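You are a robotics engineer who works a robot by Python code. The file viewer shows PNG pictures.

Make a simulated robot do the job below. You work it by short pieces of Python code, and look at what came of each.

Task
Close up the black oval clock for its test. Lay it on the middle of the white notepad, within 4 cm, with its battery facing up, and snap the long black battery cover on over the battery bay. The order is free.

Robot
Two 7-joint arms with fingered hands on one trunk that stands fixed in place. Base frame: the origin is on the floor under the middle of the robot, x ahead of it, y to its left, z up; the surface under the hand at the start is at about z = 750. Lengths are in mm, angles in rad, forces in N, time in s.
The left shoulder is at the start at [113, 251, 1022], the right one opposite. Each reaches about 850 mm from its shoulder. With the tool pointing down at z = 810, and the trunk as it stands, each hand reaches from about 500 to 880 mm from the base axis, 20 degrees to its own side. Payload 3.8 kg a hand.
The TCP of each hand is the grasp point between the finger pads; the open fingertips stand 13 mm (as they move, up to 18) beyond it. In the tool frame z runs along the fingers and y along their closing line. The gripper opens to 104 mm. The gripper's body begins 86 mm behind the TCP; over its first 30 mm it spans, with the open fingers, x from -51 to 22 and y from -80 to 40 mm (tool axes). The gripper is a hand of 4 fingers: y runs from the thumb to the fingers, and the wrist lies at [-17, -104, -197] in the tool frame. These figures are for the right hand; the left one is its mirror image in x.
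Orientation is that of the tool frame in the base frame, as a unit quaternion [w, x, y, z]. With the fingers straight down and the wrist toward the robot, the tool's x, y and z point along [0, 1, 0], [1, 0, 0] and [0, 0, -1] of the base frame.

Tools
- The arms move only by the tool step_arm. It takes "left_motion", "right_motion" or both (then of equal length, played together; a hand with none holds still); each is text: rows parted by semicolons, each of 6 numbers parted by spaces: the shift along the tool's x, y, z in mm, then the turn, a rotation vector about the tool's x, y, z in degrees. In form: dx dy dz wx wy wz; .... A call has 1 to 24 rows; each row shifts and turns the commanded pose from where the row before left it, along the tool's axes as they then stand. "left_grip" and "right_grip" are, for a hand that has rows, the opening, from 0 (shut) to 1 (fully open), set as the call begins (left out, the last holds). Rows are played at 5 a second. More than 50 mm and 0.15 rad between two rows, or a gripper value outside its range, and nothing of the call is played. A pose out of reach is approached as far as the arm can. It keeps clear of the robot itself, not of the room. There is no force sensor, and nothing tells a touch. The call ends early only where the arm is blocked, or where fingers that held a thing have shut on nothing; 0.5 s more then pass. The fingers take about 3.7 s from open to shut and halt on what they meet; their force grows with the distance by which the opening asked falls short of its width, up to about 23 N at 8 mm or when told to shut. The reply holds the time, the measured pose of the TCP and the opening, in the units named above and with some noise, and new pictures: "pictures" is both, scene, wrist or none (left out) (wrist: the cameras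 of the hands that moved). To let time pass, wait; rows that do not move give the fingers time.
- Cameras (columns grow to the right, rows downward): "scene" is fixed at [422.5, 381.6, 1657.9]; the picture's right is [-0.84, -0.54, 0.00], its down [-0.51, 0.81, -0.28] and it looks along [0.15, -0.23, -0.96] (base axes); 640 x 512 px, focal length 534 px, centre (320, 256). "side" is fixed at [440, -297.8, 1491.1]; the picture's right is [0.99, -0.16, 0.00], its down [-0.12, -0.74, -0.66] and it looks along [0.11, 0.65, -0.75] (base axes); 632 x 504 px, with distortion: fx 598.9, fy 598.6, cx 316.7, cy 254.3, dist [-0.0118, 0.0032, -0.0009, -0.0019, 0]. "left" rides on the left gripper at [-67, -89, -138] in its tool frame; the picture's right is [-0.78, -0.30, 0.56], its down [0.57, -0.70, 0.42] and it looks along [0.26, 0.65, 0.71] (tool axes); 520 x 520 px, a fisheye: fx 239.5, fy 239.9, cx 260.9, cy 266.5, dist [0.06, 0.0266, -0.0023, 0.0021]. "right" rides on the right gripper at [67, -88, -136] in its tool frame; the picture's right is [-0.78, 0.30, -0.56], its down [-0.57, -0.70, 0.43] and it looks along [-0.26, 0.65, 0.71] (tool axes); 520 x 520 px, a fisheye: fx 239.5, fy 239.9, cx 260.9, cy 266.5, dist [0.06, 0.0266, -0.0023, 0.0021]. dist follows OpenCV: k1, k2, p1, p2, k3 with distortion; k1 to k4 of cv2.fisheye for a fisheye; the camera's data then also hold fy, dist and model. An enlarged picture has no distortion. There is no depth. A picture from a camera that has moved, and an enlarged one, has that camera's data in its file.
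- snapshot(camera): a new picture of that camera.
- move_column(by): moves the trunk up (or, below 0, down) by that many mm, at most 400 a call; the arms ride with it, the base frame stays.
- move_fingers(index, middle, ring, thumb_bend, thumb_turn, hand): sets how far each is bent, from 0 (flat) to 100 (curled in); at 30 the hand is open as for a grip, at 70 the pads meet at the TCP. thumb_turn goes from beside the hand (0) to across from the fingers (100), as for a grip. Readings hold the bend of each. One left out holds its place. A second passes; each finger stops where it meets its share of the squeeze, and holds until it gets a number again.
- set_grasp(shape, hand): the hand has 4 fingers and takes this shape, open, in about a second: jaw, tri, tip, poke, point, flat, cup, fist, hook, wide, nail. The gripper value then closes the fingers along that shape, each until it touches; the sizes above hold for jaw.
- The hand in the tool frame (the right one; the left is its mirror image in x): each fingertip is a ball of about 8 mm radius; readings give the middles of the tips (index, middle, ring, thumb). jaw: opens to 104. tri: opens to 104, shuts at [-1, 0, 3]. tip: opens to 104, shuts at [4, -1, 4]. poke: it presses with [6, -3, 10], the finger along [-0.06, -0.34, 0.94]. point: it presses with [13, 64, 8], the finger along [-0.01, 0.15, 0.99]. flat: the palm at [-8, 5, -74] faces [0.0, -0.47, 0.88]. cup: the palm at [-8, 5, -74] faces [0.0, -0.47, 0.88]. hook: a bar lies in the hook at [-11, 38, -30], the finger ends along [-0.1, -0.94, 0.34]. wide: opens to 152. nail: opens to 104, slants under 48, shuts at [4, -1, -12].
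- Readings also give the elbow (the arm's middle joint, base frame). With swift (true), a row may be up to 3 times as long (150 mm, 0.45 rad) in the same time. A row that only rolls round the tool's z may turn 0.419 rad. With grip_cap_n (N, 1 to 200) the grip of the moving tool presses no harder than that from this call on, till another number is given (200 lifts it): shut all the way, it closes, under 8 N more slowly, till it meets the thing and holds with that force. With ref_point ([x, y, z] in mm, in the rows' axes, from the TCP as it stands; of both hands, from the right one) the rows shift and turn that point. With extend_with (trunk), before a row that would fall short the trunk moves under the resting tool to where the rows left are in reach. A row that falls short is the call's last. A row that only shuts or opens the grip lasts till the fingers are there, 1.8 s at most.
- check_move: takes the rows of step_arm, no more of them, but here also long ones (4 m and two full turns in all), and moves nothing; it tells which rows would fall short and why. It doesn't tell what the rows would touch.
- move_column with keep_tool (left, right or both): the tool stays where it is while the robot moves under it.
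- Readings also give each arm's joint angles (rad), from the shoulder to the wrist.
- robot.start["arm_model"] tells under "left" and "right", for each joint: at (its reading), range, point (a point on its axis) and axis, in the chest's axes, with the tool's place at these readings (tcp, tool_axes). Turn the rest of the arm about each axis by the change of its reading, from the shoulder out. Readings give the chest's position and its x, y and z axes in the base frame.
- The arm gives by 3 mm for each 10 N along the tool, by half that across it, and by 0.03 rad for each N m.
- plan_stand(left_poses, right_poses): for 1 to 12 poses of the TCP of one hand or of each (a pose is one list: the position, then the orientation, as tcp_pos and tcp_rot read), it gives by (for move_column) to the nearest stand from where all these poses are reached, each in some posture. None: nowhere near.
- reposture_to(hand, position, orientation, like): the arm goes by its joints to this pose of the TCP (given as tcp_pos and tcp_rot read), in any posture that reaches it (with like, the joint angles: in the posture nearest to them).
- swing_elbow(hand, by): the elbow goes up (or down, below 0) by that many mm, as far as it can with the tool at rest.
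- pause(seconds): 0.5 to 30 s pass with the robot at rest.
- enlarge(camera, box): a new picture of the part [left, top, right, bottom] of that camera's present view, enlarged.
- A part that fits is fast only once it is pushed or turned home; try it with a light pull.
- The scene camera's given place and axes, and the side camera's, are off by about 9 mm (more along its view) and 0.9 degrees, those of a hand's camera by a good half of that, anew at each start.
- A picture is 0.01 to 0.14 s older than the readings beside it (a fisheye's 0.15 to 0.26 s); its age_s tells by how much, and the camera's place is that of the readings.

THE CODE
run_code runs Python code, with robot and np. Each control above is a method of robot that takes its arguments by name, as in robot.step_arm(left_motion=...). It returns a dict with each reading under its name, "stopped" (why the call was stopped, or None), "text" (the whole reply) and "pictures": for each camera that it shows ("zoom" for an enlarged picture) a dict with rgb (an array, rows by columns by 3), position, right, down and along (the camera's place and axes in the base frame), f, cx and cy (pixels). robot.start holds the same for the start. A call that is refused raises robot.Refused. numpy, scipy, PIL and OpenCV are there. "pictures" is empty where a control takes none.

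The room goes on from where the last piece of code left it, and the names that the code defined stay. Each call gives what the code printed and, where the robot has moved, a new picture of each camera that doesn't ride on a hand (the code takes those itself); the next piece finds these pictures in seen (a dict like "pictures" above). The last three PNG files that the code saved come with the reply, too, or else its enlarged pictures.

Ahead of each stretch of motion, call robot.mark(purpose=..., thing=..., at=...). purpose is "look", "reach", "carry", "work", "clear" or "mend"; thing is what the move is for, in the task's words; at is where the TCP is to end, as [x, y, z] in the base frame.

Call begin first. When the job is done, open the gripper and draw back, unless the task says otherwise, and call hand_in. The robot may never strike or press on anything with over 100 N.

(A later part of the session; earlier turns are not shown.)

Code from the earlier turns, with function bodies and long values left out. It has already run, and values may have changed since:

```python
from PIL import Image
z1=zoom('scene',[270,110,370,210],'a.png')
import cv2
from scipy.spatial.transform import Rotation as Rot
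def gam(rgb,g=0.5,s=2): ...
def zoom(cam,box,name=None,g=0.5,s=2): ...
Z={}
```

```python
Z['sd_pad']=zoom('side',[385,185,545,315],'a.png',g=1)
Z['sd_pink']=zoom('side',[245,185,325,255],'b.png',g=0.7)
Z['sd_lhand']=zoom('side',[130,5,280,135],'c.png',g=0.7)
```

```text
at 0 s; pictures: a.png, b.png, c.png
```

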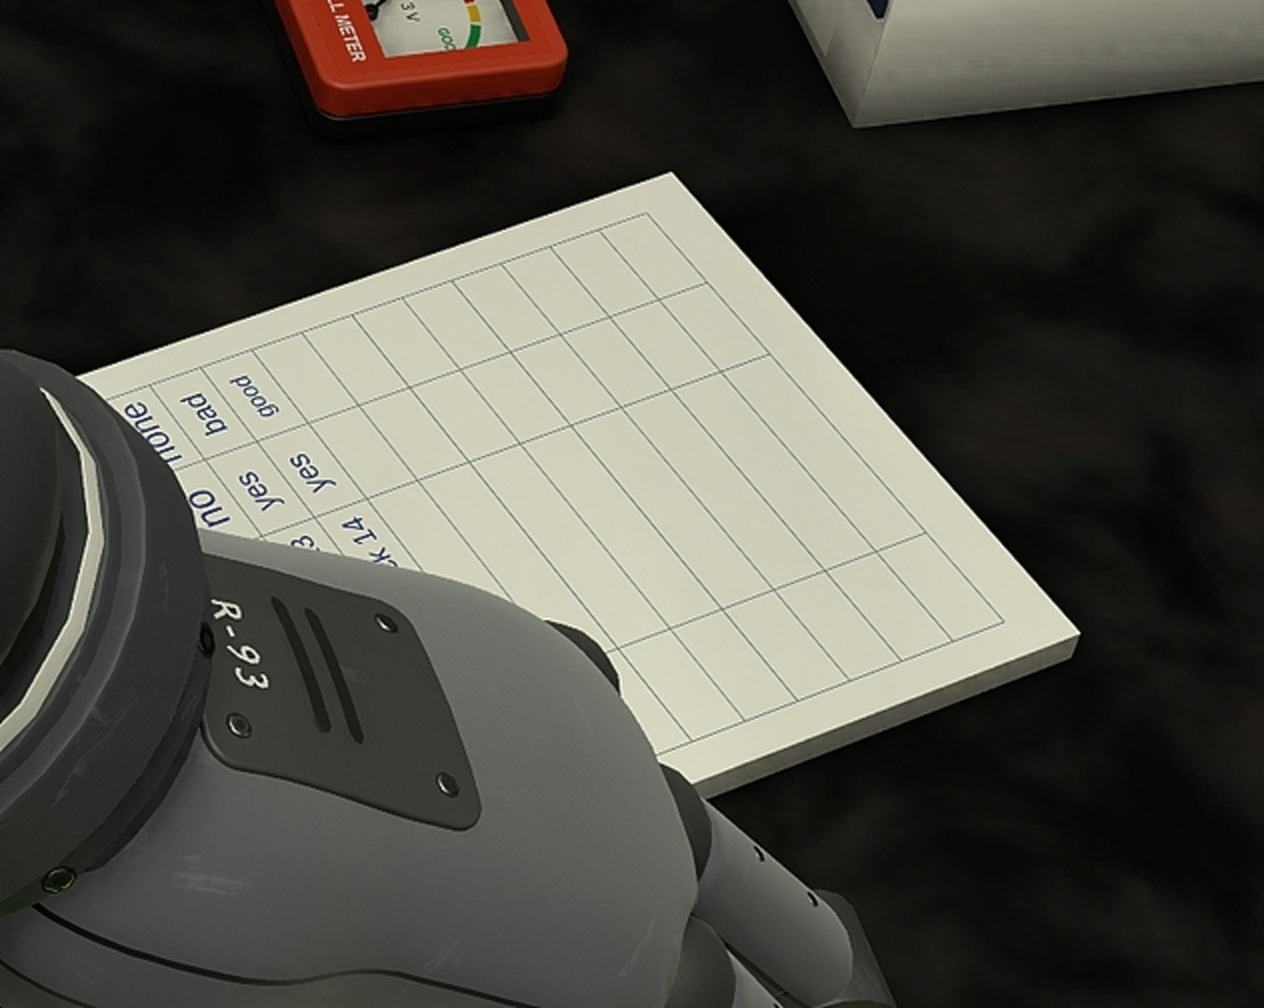

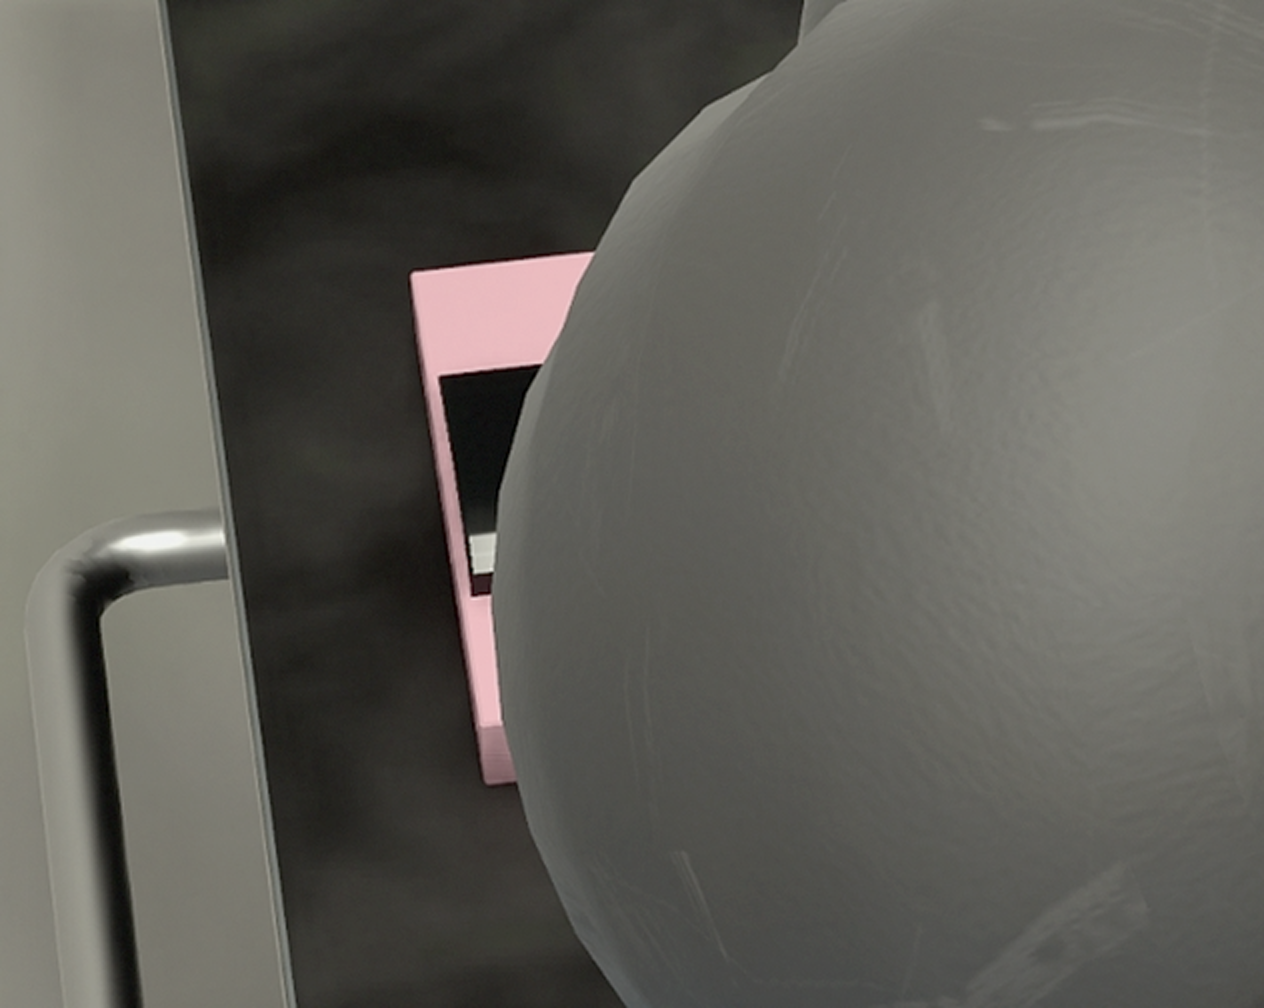

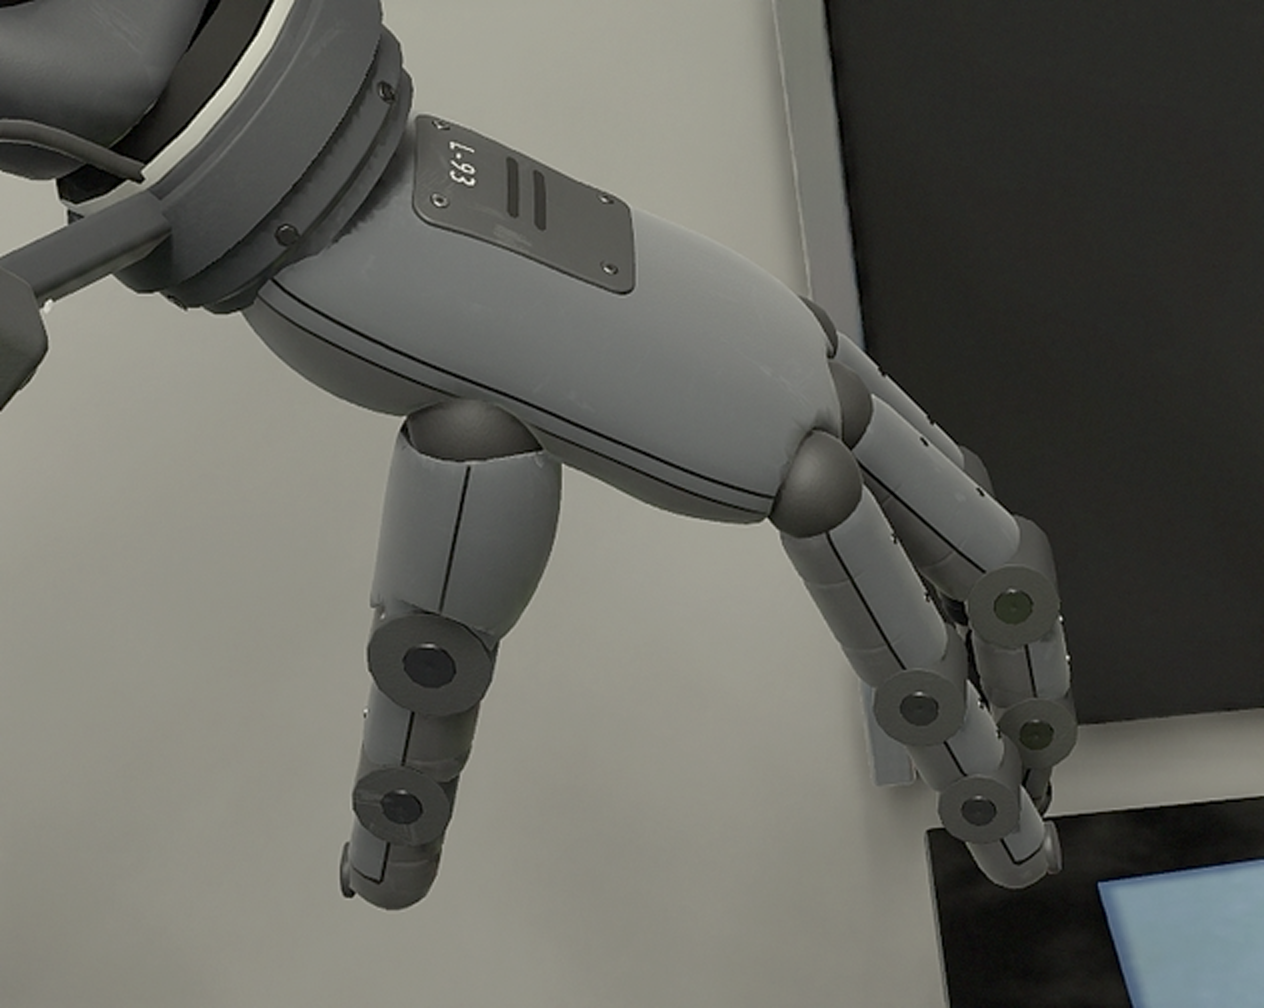

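```python
from scipy.optimize import least_squares
np.set_printoptions(precision=2,suppress=True,linewidth=150)
OBS=[]
def ob(key,d,s=2,sig=1.5):
    for n,(u,v) in d.items(): OBS.append((key,n,u/s,v/s,sig/s))
for k in Z: Z[k]['stn']=Z[k]['cam']+'0'
ob('sc_pad',dict(N1=(341,83),N2=(1183,356),N3=(958,962),N4=(83,666),G1=(374,133),G2=(1083,361),G3=(880,894),G4=(150,649)))
ob('l_pad',dict(N1=(340,307),N2=(916,405),N3=(495,864),N4=(43,646),G1=(347,332),G2=(815,419),G3=(457,810),G4=(80,637)))
ob('r_pad',dict(N1=(979,514),N2=(773,862),N3=(185,660),N4=(612,318),G1=(950,519),G2=(770,804),G3=(284,626),G4=(620,345)))
ob('sd_pad',dict(N1=(1080,634),N4=(671,172),G1=(1004,622),G4=(647,213)))
ob('sc_clock',dict(B5=(467,334),B4=(477,399),B3=(488,464),B2=(499,530),B1=(509,596),H=(573,476)))
ob('sd_clock',dict(B1=(571,223),B2=(644,269),B3=(717,315),B4=(791,362),B5=(866,409),H=(659,417)))
ob('r_clock',dict(B1=(464,353),B2=(533,343),B3=(599,334),B4=(664,324),B5=(728,316),H=(598,434)))
ob('l_clock',dict(B1=(294,594),B2=(302,553),B3=(310,512),B4=(318,472)),sig=3)
ob('sc_clock',dict(S1=(552,812),S2=(799,780),S3=(445,142),S4=(684,110),K1=(571,709),K2=(495,207),K3=(752,192),K4=(838,688)),sig=4)
ob('sd_clock',dict(S1=(344,102),S2=(197,299),S3=(1092,578),S4=(957,799),K1=(416,175),K2=(977,539),K3=(826,785),K4=(247,424)),sig=4)
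ob('r_clock',dict(S1=(222,402),S2=(280,668),S3=(903,303),S4=(968,526),K1=(342,411),K2=(853,341),K3=(903,600),K4=(390,712)),sig=4)
ob('l_clock',dict(S1=(272,735),S2=(575,636),K1=(330,642),K2=(391,339),K3=(698,258),K4=(652,568)),sig=4)
ob('sc_cover',dict(P1=(566,52),P2=(1090,417),P3=(721,980),P4=(189,601),C1=(469,208),C2=(977,566),C3=(809,823),C4=(296,459)),sig=2.5)
ob('l_cover',dict(P1=(569,73),P2=(955,549),P3=(329,939),P4=(37,439),P2b=(977,586),C1=(412,176),C2=(764,651),C3=(478,828),C4=(172,346)),sig=2.5)
ob('sd_pink',dict(P2=(479,724),P3=(411,272),P2b=(485,785),C2=(472,596),C3=(439,377)),sig=2.5)
CAMS=['scene','side','left','right']
COR={c:np.zeros(6) for c in CAMS}; STN={}
def campose(p,cor=None,stn=None):
    cor=COR if cor is None else cor; stn=STN if stn is None else stn
    R=np.array([p['right'],p['down'],p['along']]).T
    U,_,Vt=np.linalg.svd(R);R=U@Vt
    c=cor[p['cam']]+stn.get(p.get('stn'),np.zeros(6))
    return np.array(p['position'])+R@c[:3], R@Rot.from_rotvec(c[3:]).as_matrix()
def proj(p,X,pose=None):
    t,R=pose if pose is not None else campose(p)
    q=(np.atleast_2d(X)-t)@R
    return np.c_[p['f']*q[:,0]/q[:,2]+p['cx'],p['f']*q[:,1]/q[:,2]+p['cy']]
def ray(p,u,v):
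    t,R=campose(p); d=R@np.array([(u-p['cx'])/p['f'],(v-p['cy'])/p['f'],1]); return t,d/np.linalg.norm(d)
def tri(lst):
    A=np.zeros((3,3));b=np.zeros(3)
    for p,u,v in lst:
        t,d=ray(p,u,v);M=np.eye(3)-np.outer(d,d);A+=M;b+=M@t
    return np.linalg.solve(A,b)
def onz(p,u,v,z):
    t,d=ray(p,u,v);return t+d*(z-t[2])/d[2]
PT={}
def BA(extra=None,verbose=True):
    global COR,STN
    names=sorted({o[1] for o in OBS})
    names=[n for n in names if sum(o[1]==n for o in OBS)>1]
    stns=sorted({Z[o[0]]['stn'] for o in OBS if Z[o[0]]['cam'] in('left','right')})
    X0=[tri([(Z[o[0]],o[2],o[3]) for o in OBS if o[1]==n]) for n in names]
    x0=np.r_[np.concatenate([COR[c] for c in CAMS]),np.zeros(6*len(stns)),np.concatenate(X0)]
    def unpack(x):
        cor={c:x[6*i:6*i+6] for i,c in enumerate(CAMS)}
        stn={s:x[24+6*i:30+6*i] for i,s in enumerate(stns)}
        P={n:x[24+6*len(stns)+3*i:27+6*len(stns)+3*i] for i,n in enumerate(names)}
        return cor,stn,P
    obs=[o for o in OBS if o[1] in names]
    def res(x):
        cor,stn,P=unpack(x); r=[]
        poses={k:campose(Z[k],cor,stn) for k in {o[0] for o in obs}}
        for k,n,u,v,s in obs: r+=list((proj(Z[k],P[n],poses[k])[0]-[u,v])/s)
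        for c in CAMS:
            s=np.array([5,5,8,.009,.009,.009])*(1 if c in('scene','side') else .55)
            r+=list(cor[c]/s)
        for s in stns: r+=list(stn[s]/np.array([.3,.3,.3,.0012,.0012,.0012]))
        zs=np.array([P[n][2] for n in names if n[0] in 'NG' and len(n)==2]); r+=list((zs-zs.mean())/.15)
        zs=np.array([P[n][2] for n in ('P1','P2','P3','P4')]); r+=list((zs-zs.mean())/.2)
        if extra: r+=list(extra(cor,stn,P))
        return np.array(r)
    sc=np.r_[np.tile([1,1,1,.002,.002,.002],4+len(stns)),np.ones(3*len(names))]
    s=least_squares(res,x0,x_scale=sc,loss='soft_l1',f_scale=2)
    COR,STN,P=unpack(s.x); PT.update(P)
    if verbose:
        for c in CAMS: print(c,COR[c][:3],np.degrees(COR[c][3:]))
        for c in stns: print(c,STN[c][:3],np.degrees(STN[c][3:]))
        r=s.fun[:2*len(obs)].reshape(-1,2); print('rms',np.sqrt((r**2).mean()))
        for o,e in zip(obs,r):
            if np.abs(e).max()>2: print('big',o[:2],e)
    return s,names
s,names=BA()
for n in names: print(n,PT[n])
```

```text
scene [-7.39  1.54  2.61] [-0.18 -0.42 -1.22]
side [-2.89  5.1   6.48] [-0.11 -0.34  0.07]
left [-1.33  0.38  9.24] [-0.12 -0.26  0.21]
right [  3.91   1.85 -13.23] [0.13 0.11 0.07]
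left0 [-0.02  0.    0.03] [-0.01 -0.01  0.01]
right0 [ 0.04  0.02 -0.03] [0.01 0.01 0.  ]
rms 0.41675275696969855
B1 [676.81  46.1  780.99]
B2 [683.38  38.91 781.03]
B3 [689.91  31.76 781.1 ]
B4 [696.52  24.61 781.14]
B5 [703.06  17.38 781.24]
C1 [546.38 404.4  757.44]
C2 [473.29 404.58 754.71]
C3 [473.03 439.22 756.31]
C4 [546.69 439.1  756.19]
G1 [839.65 258.73 752.61]
G2 [668.5  212.39 752.62]
G3 [634.28 338.75 752.6 ]
G4 [805.39 384.99 752.57]
H [681.66  23.83 773.47]
K1 [660.54  55.21 781.67]
K2 [710.34  -0.17 781.71]
K3 [684.45 -23.85 776.09]
K4 [634.05  30.62 775.38]
N1 [853.9  253.25 752.59]
N2 [650.31 198.22 752.57]
N3 [611.16 341.36 752.59]
N4 [815.17 396.52 752.59]
P1 [547.57 383.15 755.  ]
P2 [471.71 383.4  755.08]
P2b [471.73 383.33 744.94]
P3 [471.74 459.2  755.  ]
P4 [547.71 459.26 754.99]
S1 [655.61  67.8  777.83]
S2 [630.92  45.44 777.92]
S3 [722.53  -5.74 778.69]
S4 [698.31 -28.22 777.83]
at 0 s; pictures: none, as the robot has not moved
```

```python
def Rq(q): return Rot.from_quat([q[1],q[2],q[3],q[0]]).as_matrix()
def qR(R):
    q=Rot.from_matrix(R).as_quat(); return [float(q[3]),float(q[0]),float(q[1]),float(q[2])]
def pose(r,h): return np.array(r[h+'_tcp_pos']),Rq(r[h+'_tcp_rot'])
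def tips(r,h):
    t,R=pose(r,h); return t+np.array(r[h+'_fingertips'])@R.T
def draw(p,name,pts=None,balls=None,lines=None,g=0.6,s=2):
    im=gam(p['rgb'],g,s).copy()
    if balls is not None:
        t,R=campose(p)
        for b in balls:
            d=b-t;d/=np.linalg.norm(d);a=np.cross(d,[0.3,0.1,1]);a/=np.linalg.norm(a);c=np.cross(d,a)
            th=np.linspace(0,2*np.pi,40)
            uv=proj(p,b+8*(np.outer(np.cos(th),a)+np.outer(np.sin(th),c)))*s
            cv2.polylines(im,[np.int32(uv*16)],True,(255,0,0),1,cv2.LINE_AA,4)
    if pts is not None:
        for uv in proj(p,np.array(pts))*s: cv2.circle(im,(int(uv[0]*16),int(uv[1]*16)),3*16,(255,0,0),1,cv2.LINE_AA,4)
    if lines is not None:
        for L in lines: cv2.polylines(im,[np.int32(proj(p,np.array(L))*s*16)],False,(0,255,255),1,cv2.LINE_AA,4)
    Image.fromarray(im).save(name)
r=robot.snapshot(camera='scene'); print(r['text'])
S0=robot.start
Z['l_fing']=zoom('left',[180,225,390,435]);Z['l_fing']['stn']='left0'
Z['r_fing']=zoom('right',[160,215,360,415]);Z['r_fing']['stn']='right0'
draw(Z['sd_lhand'],'a.png',balls=tips(S0,'left'))
draw(Z['l_fing'],'b.png',balls=tips(S0,'left'))
draw(Z['r_fing'],'c.png',balls=tips(S0,'right'))
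```

```text
taken
at 0 s; pictures: a.png, b.png, c.png
```

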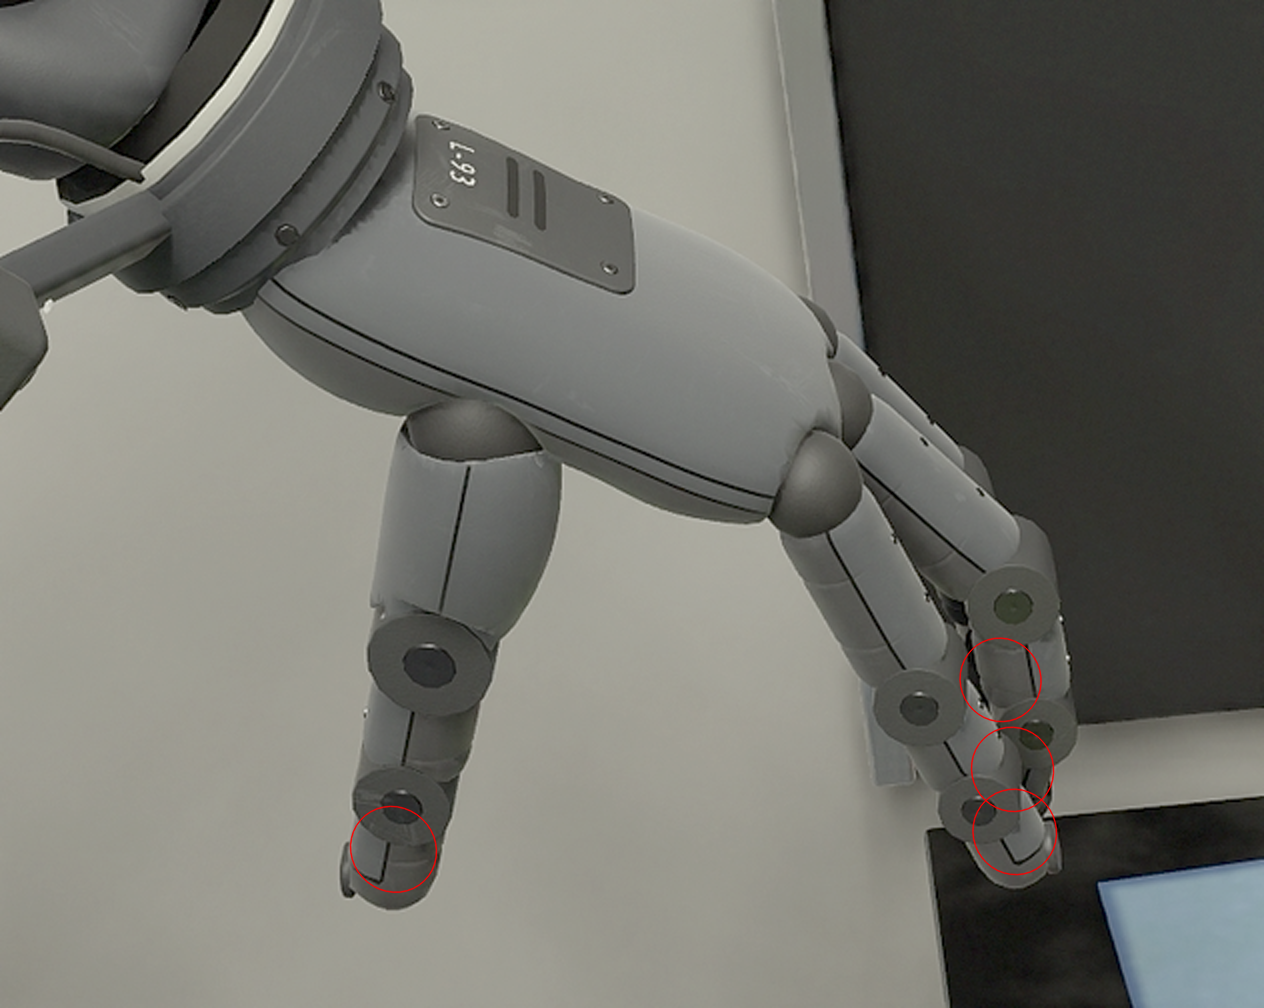

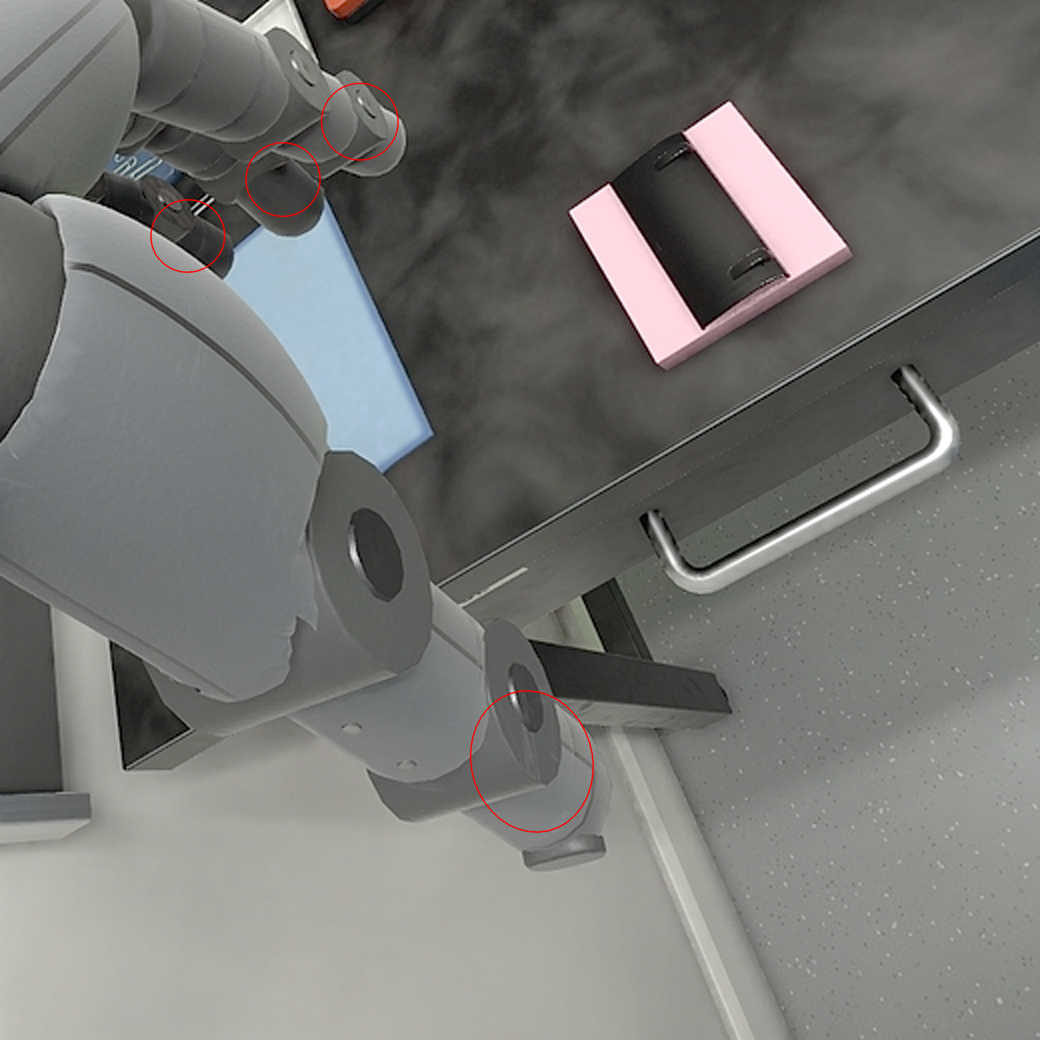

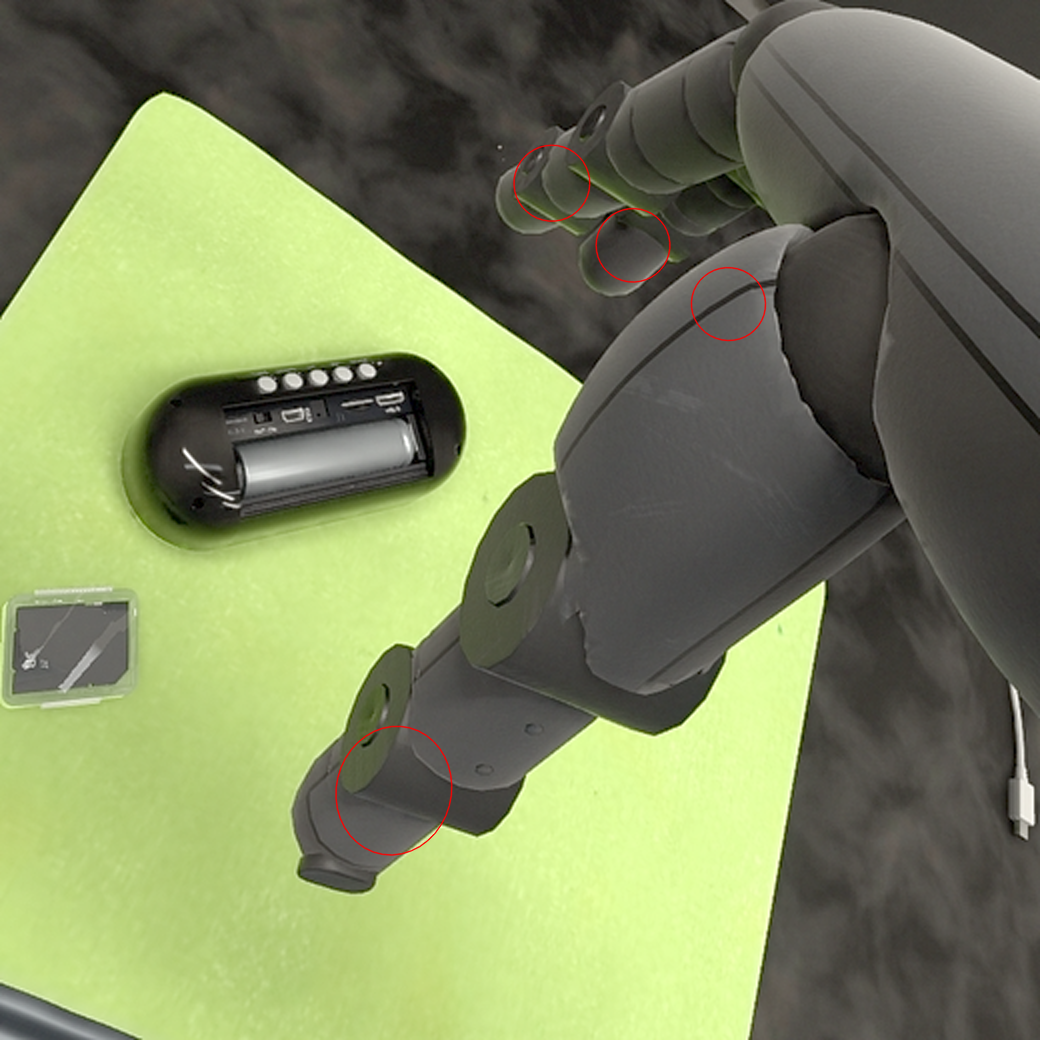

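```python
Z['l_f1']=zoom('left',[215,230,275,290]);Z['l_f1']['stn']='left0'
Z['l_f2']=zoom('left',[255,360,325,430]);Z['l_f2']['stn']='left0'
Z['r_f1']=zoom('right',[245,228,305,288]);Z['r_f1']['stn']='right0'
Z['r_f2']=zoom('right',[195,340,265,410]);Z['r_f2']['stn']='right0'
Z['sd_rf']=zoom('side',[450,305,525,368]);Z['sc_rf']=zoom('scene',[305,80,365,130])
Z['sc_lf']=zoom('scene',[225,425,305,490]);Z['sc_rt']=zoom('scene',[360,115,430,172])
def mont(files,name,cols=2,w=None):
    ims=[Image.open(f) for f in files]
    W=max(i.width for i in ims);H=max(i.height for i in ims)
    M=Image.new('RGB',(W*cols,H*((len(ims)+cols-1)//cols)))
    for k,i in enumerate(ims): M.paste(i,(W*(k%cols),H*(k//cols)))
    M.save(name)
import io
def drawm(items,name,cols=2):
    fs=[]
    for i,(k,kw) in enumerate(items):
        f=f'/tmp/m{i}.bmp';draw(Z[k],f,s=1,**kw);fs.append(f)
    mont(fs,name,cols)
drawm([(k,dict(balls=tips(S0,'left' if k[0]=='l' else 'right'))) for k in('l_f1','l_f2','r_f1','r_f2')],'a.png')
drawm([('sd_rf',dict(balls=tips(S0,'right'))),('sc_rf',dict(balls=tips(S0,'right'))),('sc_lf',dict(balls=tips(S0,'left'))),('sc_rt',dict(balls=tips(S0,'right')))],'b.png')
```

```text
at 0 s; pictures: a.png, b.png
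```

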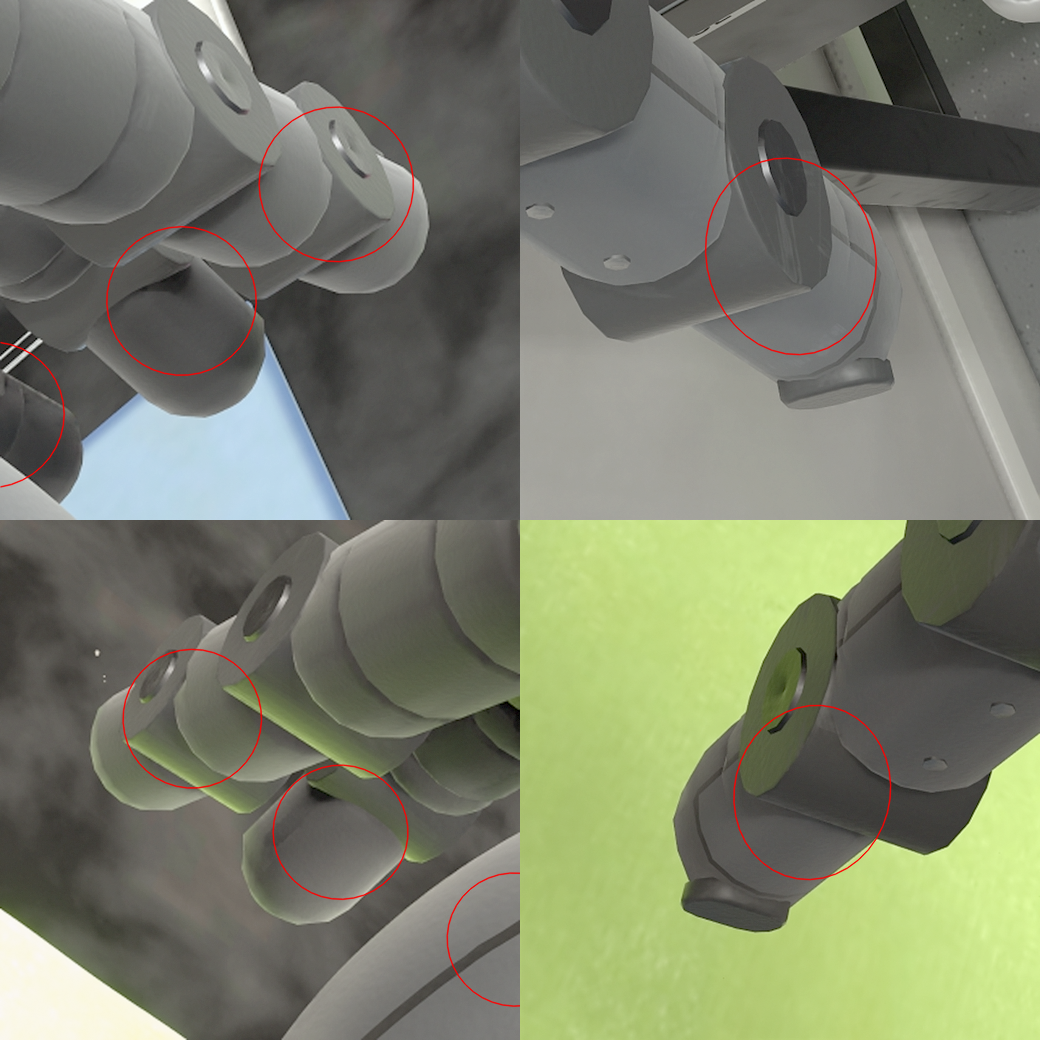

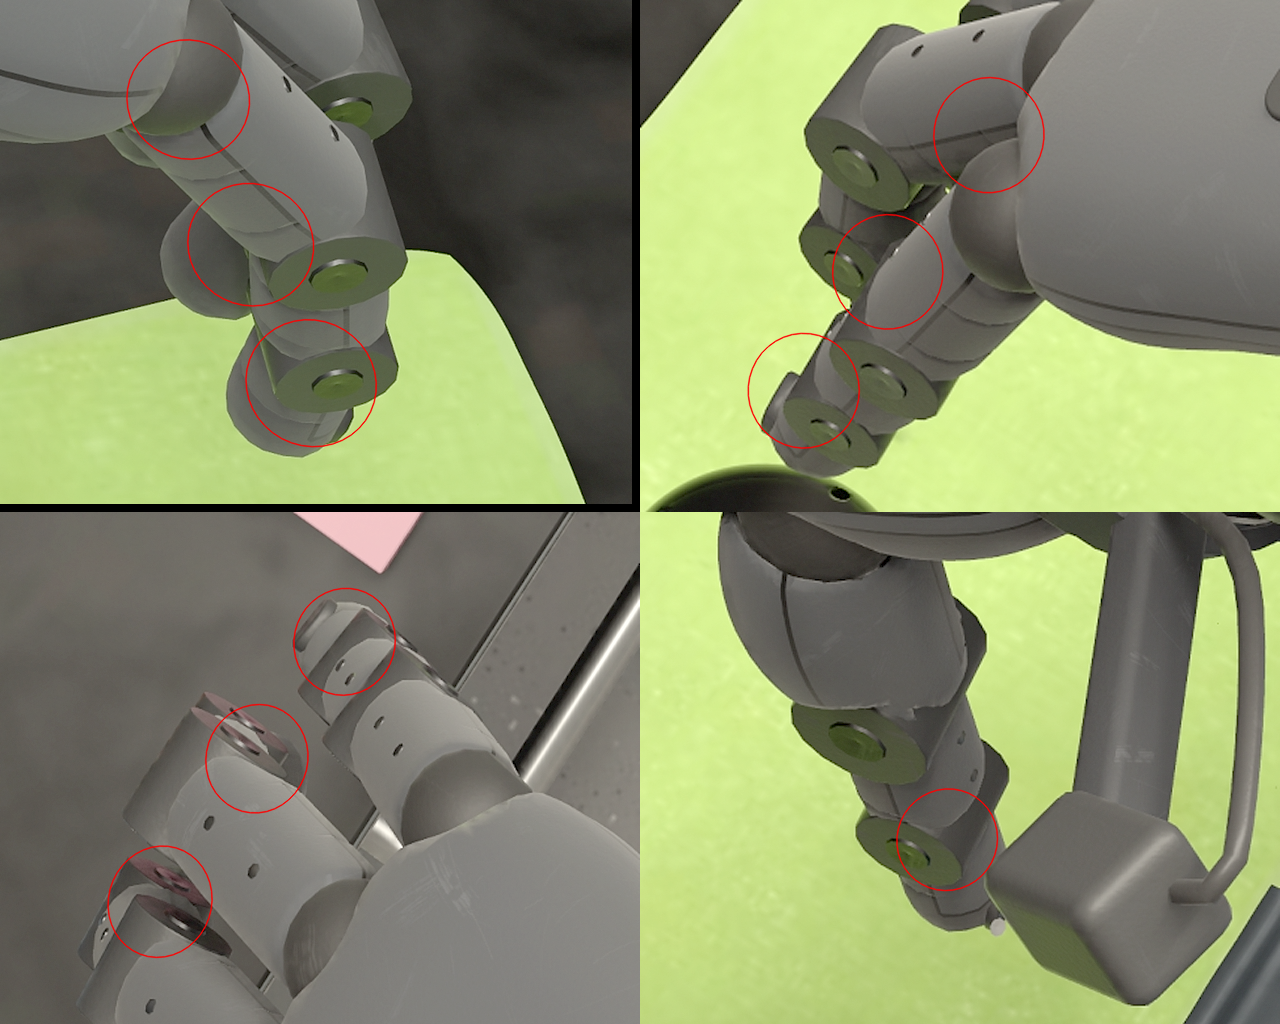

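```python
for k in Z: Z[k].setdefault('stn',Z[k]['cam']+'0')
TIPOBS=[]  # key, world point, u,v,sig
nomR=np.array([[12,59.2,3.1],[-10.8,60.2,4],[-35.2,59.7,-0.4],[-0.3,-59.6,1]]);nomL=nomR*[-1,1,1]
def wt(r,h,i,nom):
    t,R=pose(r,h);return t+R@nom[i]
for k,h,i,u,v,sg in [('l_f1','left',0,354,219,4),('l_f1','left',1,193,344,4),('l_f1','left',2,11,452,6),('l_f2','left',3,298,287,6),
 ('r_f1','right',0,158,222,4),('r_f1','right',1,308,338,4),('r_f2','right',3,232,303,6),('sd_rf','right',1,223,257,4),('sd_rf','right',2,290,393,4),
 ('sc_rf','right',2,184,420,4),('sc_lf','left',0,348,142,4),('sc_rt','right',3,313,369,4),('sd_lhand','left',3,196,433,1.5),('sd_lhand','left',0,507.5,423,1.5)]:
    TIPOBS.append((k,wt(S0,h,i,nomL if h=='left' else nomR),u,v,sg))
def extra(cor,stn,P):
    r=[]
    for k,X,u,v,sg in TIPOBS:
        r+=list((proj(Z[k],X,campose(Z[k],cor,{}))[0]-[u,v])/sg)
    return r
s,names=BA(extra)
print(np.array(extra(COR,STN,PT)).reshape(-1,2).T)
for n in names: print(n,PT[n])
d=lambda a,b:np.linalg.norm(PT[a]-PT[b])
print(d('N1','N2'),d('N2','N3'),d('P1','P2'),d('P2','P3'))
```

```text
scene [-8.79 -7.47 -2.38] [-0.46 -0.36 -1.3 ]
side [-1.44  1.24  1.11] [-0.25 -0.31  0.03]
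left [-3.12 -3.83  6.78] [-0.11 -0.17  0.15]
right [  9.32  -0.73 -13.7 ] [ 0.15 -0.07 -0.01]
left0 [-0.01  0.09 -0.11] [-0.03 -0.02 -0.01]
right0 [ 0.25  0.22 -0.2 ] [-0.03  0.05  0.01]
rms 0.4502420054359717
big ('sd_clock', 'K4') [ 2.16 -1.77]
[[  0.35   1.07  -0.33  -2.54  -0.78  -1.69   2.04  -0.25  -0.55  41.26  -0.24  -1.58  -0.9   -0.84]
 [  0.49  -0.71   0.27  -0.86   0.57  -0.79  -1.67  -0.54   0.36 -61.05   0.64  -0.9   -1.02   1.18]]
B1 [678.77  43.92 786.  ]
B2 [685.35  36.75 786.03]
B3 [691.89  29.62 786.07]
B4 [698.51  22.47 786.1 ]
B5 [705.08  15.27 786.14]
C1 [548.2  402.26 761.56]
C2 [474.9  402.38 759.07]
C3 [474.63 437.09 760.56]
C4 [548.5  437.05 760.24]
G1 [841.72 256.76 756.94]
G2 [670.58 210.08 756.94]
G3 [636.23 336.56 756.9 ]
G4 [807.37 383.05 756.87]
H [683.66  21.68 778.41]
K1 [662.52  53.01 786.65]
K2 [712.34  -2.28 786.68]
K3 [686.45 -25.99 781.12]
K4 [636.08  28.39 780.42]
N1 [855.98 251.29 756.92]
N2 [652.4  195.86 756.89]
N3 [613.09 339.16 756.89]
N4 [817.15 394.6  756.89]
P1 [549.37 380.97 759.24]
P2 [473.36 381.19 759.36]
P2b [473.37 381.12 749.3 ]
P3 [473.32 457.09 759.23]
P4 [549.43 457.23 759.22]
S1 [657.58  65.58 782.79]
S2 [632.91  43.21 782.94]
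S3 [724.62  -7.81 783.44]
S4 [700.41 -30.31 782.61]
210.9875117930171 148.59525535961473 76.01013922605156 75.90073657714089
at 0 s; pictures: none, as the robot has not moved
```

```python
TIPOBS[9]=('sc_rf',wt(S0,'right',0,nomR),184,420,4)
def extra(cor,stn,P):
    r=[]
    for k,X,u,v,sg in TIPOBS:
        r+=list((proj(Z[k],X,campose(Z[k],cor,{}))[0]-[u,v])/sg)
    return r
s,names=BA(extra)
print(np.array(extra(COR,STN,PT)).reshape(-1,2).T)
print(d('N1','N2'),d('N2','N3'),d('P1','P2'),d('P2','P3'))
# clock frame
ex=PT['B5']-PT['B1'];ex[2]=0;ex/=np.linalg.norm(ex);ey=np.cross([0,0,1],ex)
Rc=np.array([ex,ey,[0,0,1]]).T
oc=np.mean([PT[n] for n in('S1','S2','S3','S4')],0);oc[2]=0
print('yaw ex',np.degrees(np.arctan2(ex[1],ex[0])),oc)
for n in names:
    if n[0] in 'BKSH': print(n,(PT[n]-oc)@Rc)
for n in names:
    if n[0] in 'CPN': print(n,PT[n])
def onplane(p,u,v,o,nrm):
    t,dd=ray(p,u,v);return t+dd*((o-t)@nrm)/(dd@nrm)
print('bay far end profile (left cam)')
for uv in [(391,339),(430,321),(480,300),(540,277),(600,259),(650,250),(680,252),(698,258)]:
    print((onplane(Z['l_clock'],uv[0]/2,uv[1]/2,(PT['K2']+PT['K3'])/2,ex)-oc)@Rc)
print('cover far end')
for uv in [(172,346),(210,311),(250,274),(300,234),(350,198),(385,180),(412,176)]:
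    print(onplane(Z['l_cover'],uv[0]/2,uv[1]/2,(PT['C1']+PT['C4'])/2,np.array([1,0,0])))
print('cover near end')
for uv in [(478,828),(520,795),(570,758),(620,723),(660,697),(700,673),(740,655),(764,651)]:
    print(onplane(Z['l_cover'],uv[0]/2,uv[1]/2,(PT['C2']+PT['C3'])/2,np.array([1,0,0])))
Z['l_cov2']=zoom('left',[328,272,360,304],'a.png',g=0.45);Z['l_cov2']['stn']='left0'
Z['l_cov3']=zoom('left',[310,246,342,278],'b.png',g=0.45);Z['l_cov3']['stn']='left0'
```

```text
scene [-11.34  -5.76  -0.7 ] [-0.41 -0.22 -1.43]
side [1.63 3.49 3.59] [-0.09 -0.51 -0.02]
left [-2.98 -4.18  7.02] [-0.21 -0.21  0.13]
right [  9.56  -0.7  -12.92] [ 0.19 -0.21 -0.06]
left0 [ 0.03  0.08 -0.08] [-0.04 -0.02 -0.01]
right0 [ 0.01  0.09 -0.16] [-0.01 -0.01  0.01]
rms 0.4302314040551002
big ('sd_clock', 'K4') [ 2.02 -1.7 ]
[[ 0.29  0.97 -0.42 -2.67 -0.07 -0.85  1.94 -0.25 -0.59 -0.93  0.11  0.32 -0.92 -0.63]
 [ 0.42 -0.8   0.21 -0.53  0.7  -0.53 -0.96 -0.35  0.66  0.49 -0.02 -2.31 -1.32  0.88]]
210.2626927955999 148.2965791125751 75.75371163812291 75.72696114100776
yaw ex -47.36339576542239 [678.86  18.86   0.  ]
B1 [-19.36  17.65 785.73]
B2 [ -9.65  17.64 785.76]
B3 [ -0.01  17.64 785.81]
B4 [  9.7   17.68 785.83]
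B5 [ 19.43  17.65 785.86]
H [  0.26   6.22 778.2 ]
K1 [-36.99  11.83 786.41]
K2 [ 37.22  11.14 786.41]
K3 [ 37.2  -23.89 780.89]
K4 [-36.72 -24.25 780.21]
S1 [-49.58  16.68 782.57]
S2 [-49.74 -16.57 782.72]
S3 [ 49.54  16.43 783.2 ]
S4 [ 49.77 -16.54 782.4 ]
C1 [547.62 402.56 762.03]
C2 [474.54 402.56 759.54]
C3 [474.19 437.17 761.15]
C4 [547.84 437.24 760.75]
N1 [854.7  252.43 757.09]
N2 [651.94 196.8  757.07]
N3 [612.46 339.74 757.09]
N4 [815.73 395.37 757.1 ]
P1 [548.79 381.33 759.76]
P2 [473.04 381.41 759.87]
P2b [473.05 381.35 749.76]
P3 [472.85 457.14 759.78]
P4 [548.73 457.36 759.75]
bay far end profile (left cam)
[ 37.21  11.41 786.79]
[ 37.21   6.84 787.16]
[ 37.21   1.07 787.31]
[ 37.21  -5.74 787.15]
[ 37.21 -12.51 786.28]
[ 37.21 -18.18 784.69]
[ 37.21 -21.73 782.68]
[ 37.21 -23.97 780.78]
cover far end
[547.73 437.19 760.92]
[547.73 430.94 762.49]
[547.73 424.46 764.14]
[547.73 416.95 765.1 ]
[547.73 409.82 765.38]
[547.73 405.38 764.35]
[547.73 402.64 761.87]
cover near end
[474.36 437.14 760.5 ]
[474.36 431.4  761.96]
[474.36 424.85 763.2 ]
[474.36 418.53 764.02]
[474.36 413.67 764.27]
[474.36 408.98 764.12]
[474.36 404.69 762.77]
[474.36 402.52 760.58]
at 0 s; pictures: a.png, b.png
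```

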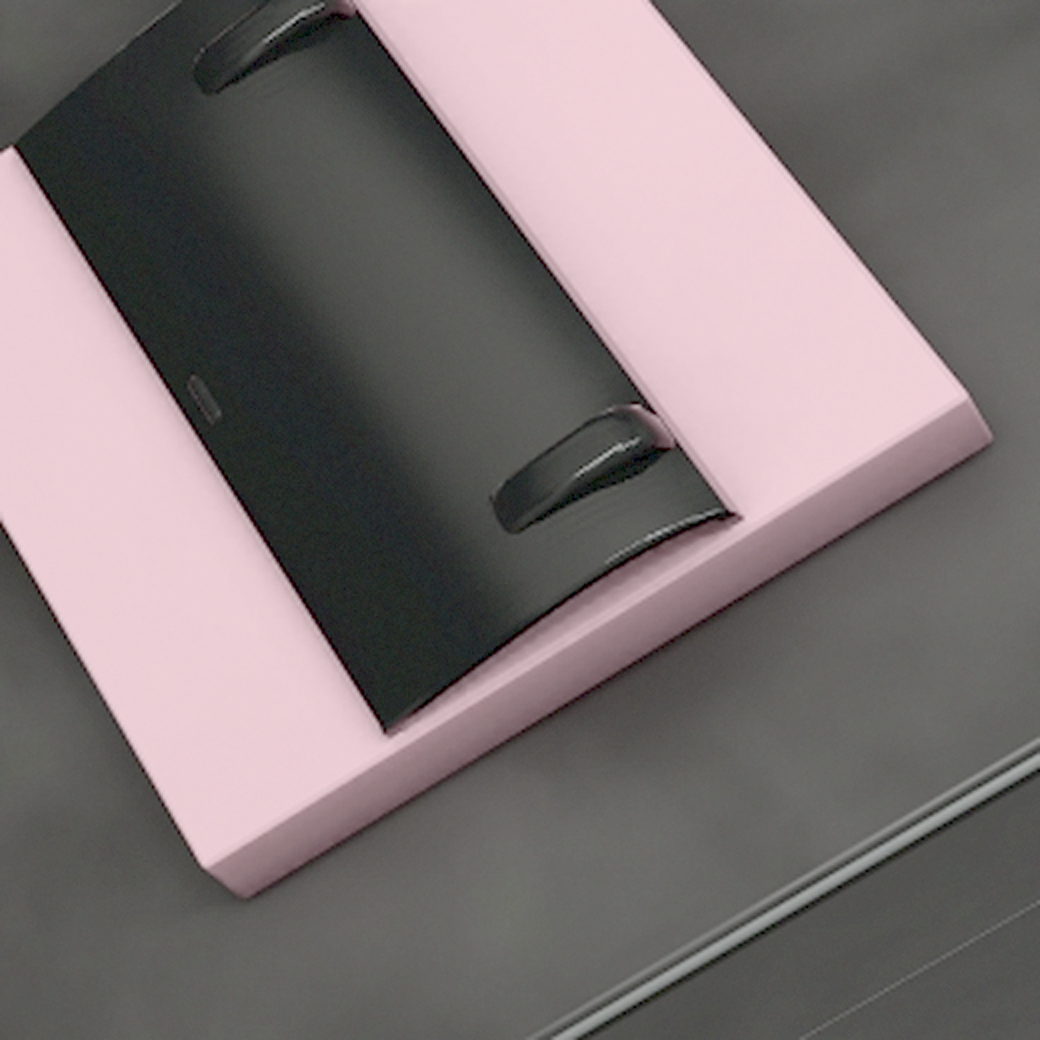

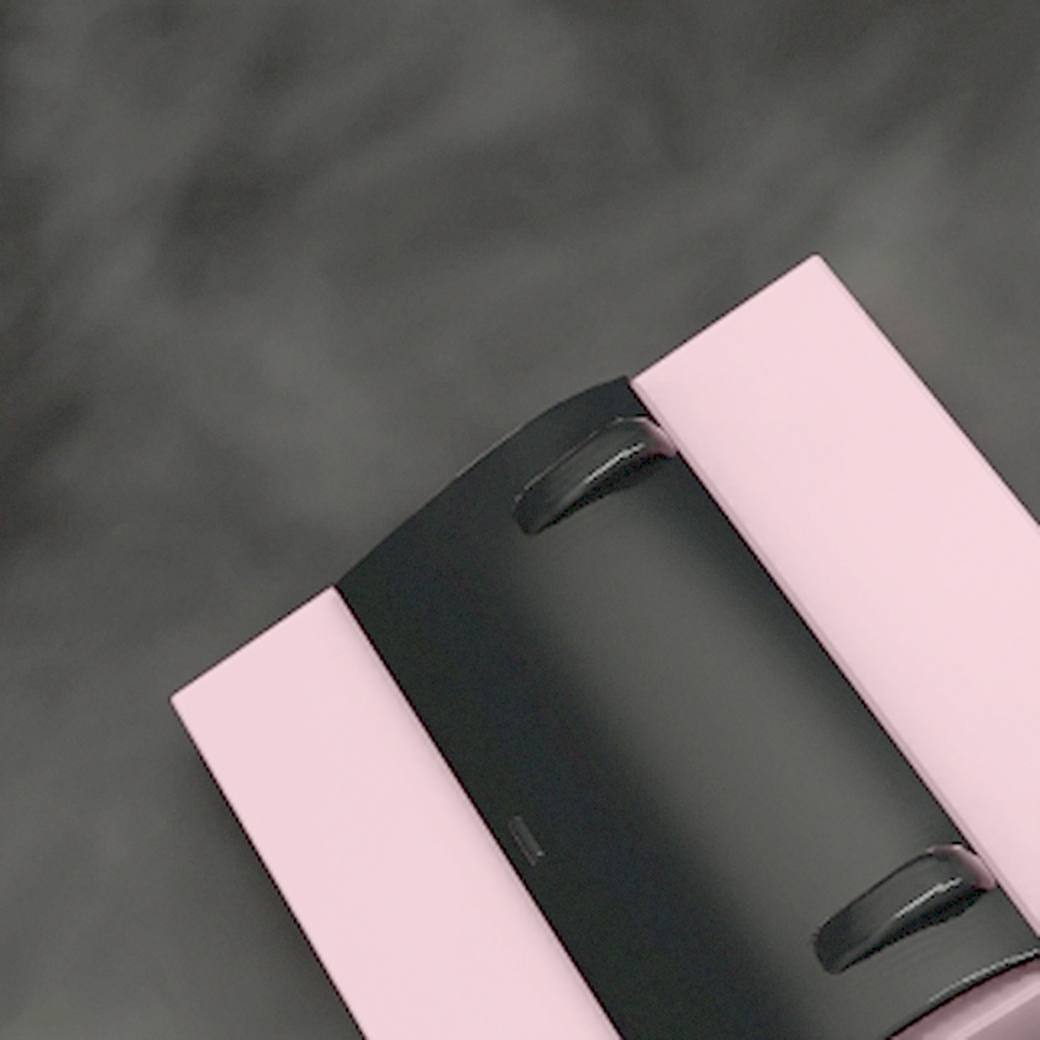

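```python
def stadium(L,W,z,o=None,R=None):
    o=oc if o is None else o;R=Rc if R is None else R
    a=np.linspace(-np.pi/2,np.pi/2,25);h=(L-W)/2
    P=np.r_[np.c_[h+W/2*np.cos(a),W/2*np.sin(a)],np.c_[-h-W/2*np.cos(a),-W/2*np.sin(a)]];P=np.r_[P,P[:1]]
    return o+np.c_[P,np.full(len(P),z)]@R.T
L=[stadium(129,55,752.5),stadium(129,55,772)]
draw(Z['sc_clock'],'a.png',lines=L,g=.5);draw(Z['sd_clock'],'b.png',lines=L,g=.5);draw(Z['l_clock'],'c.png',lines=L,g=.5)
for a,b in [((400,466),(217,628)),((422,622),(196,720))]:
    print((tri([(Z['sc_clock'],a[0]/2,a[1]/2),(Z['l_clock'],b[0]/2,b[1]/2)])-oc)@Rc)
p=z1;p['cam']='scene'
print([ (onz(p,u,v,757)-oc)@Rc for u,v in[(436,409),(522,411),(521,510),(431,508)]])
```

```text
[ 11.81  28.46 765.14]
[-11.47  28.75 764.88]
[array([-65.07, -34.53, 757.  ]), array([-70.48, -64.6 , 757.  ]), array([-107.32,  -57.76,  757.  ]), array([-101.76,  -26.61,  757.  ])]
at 0 s; pictures: a.png, b.png, c.png
```

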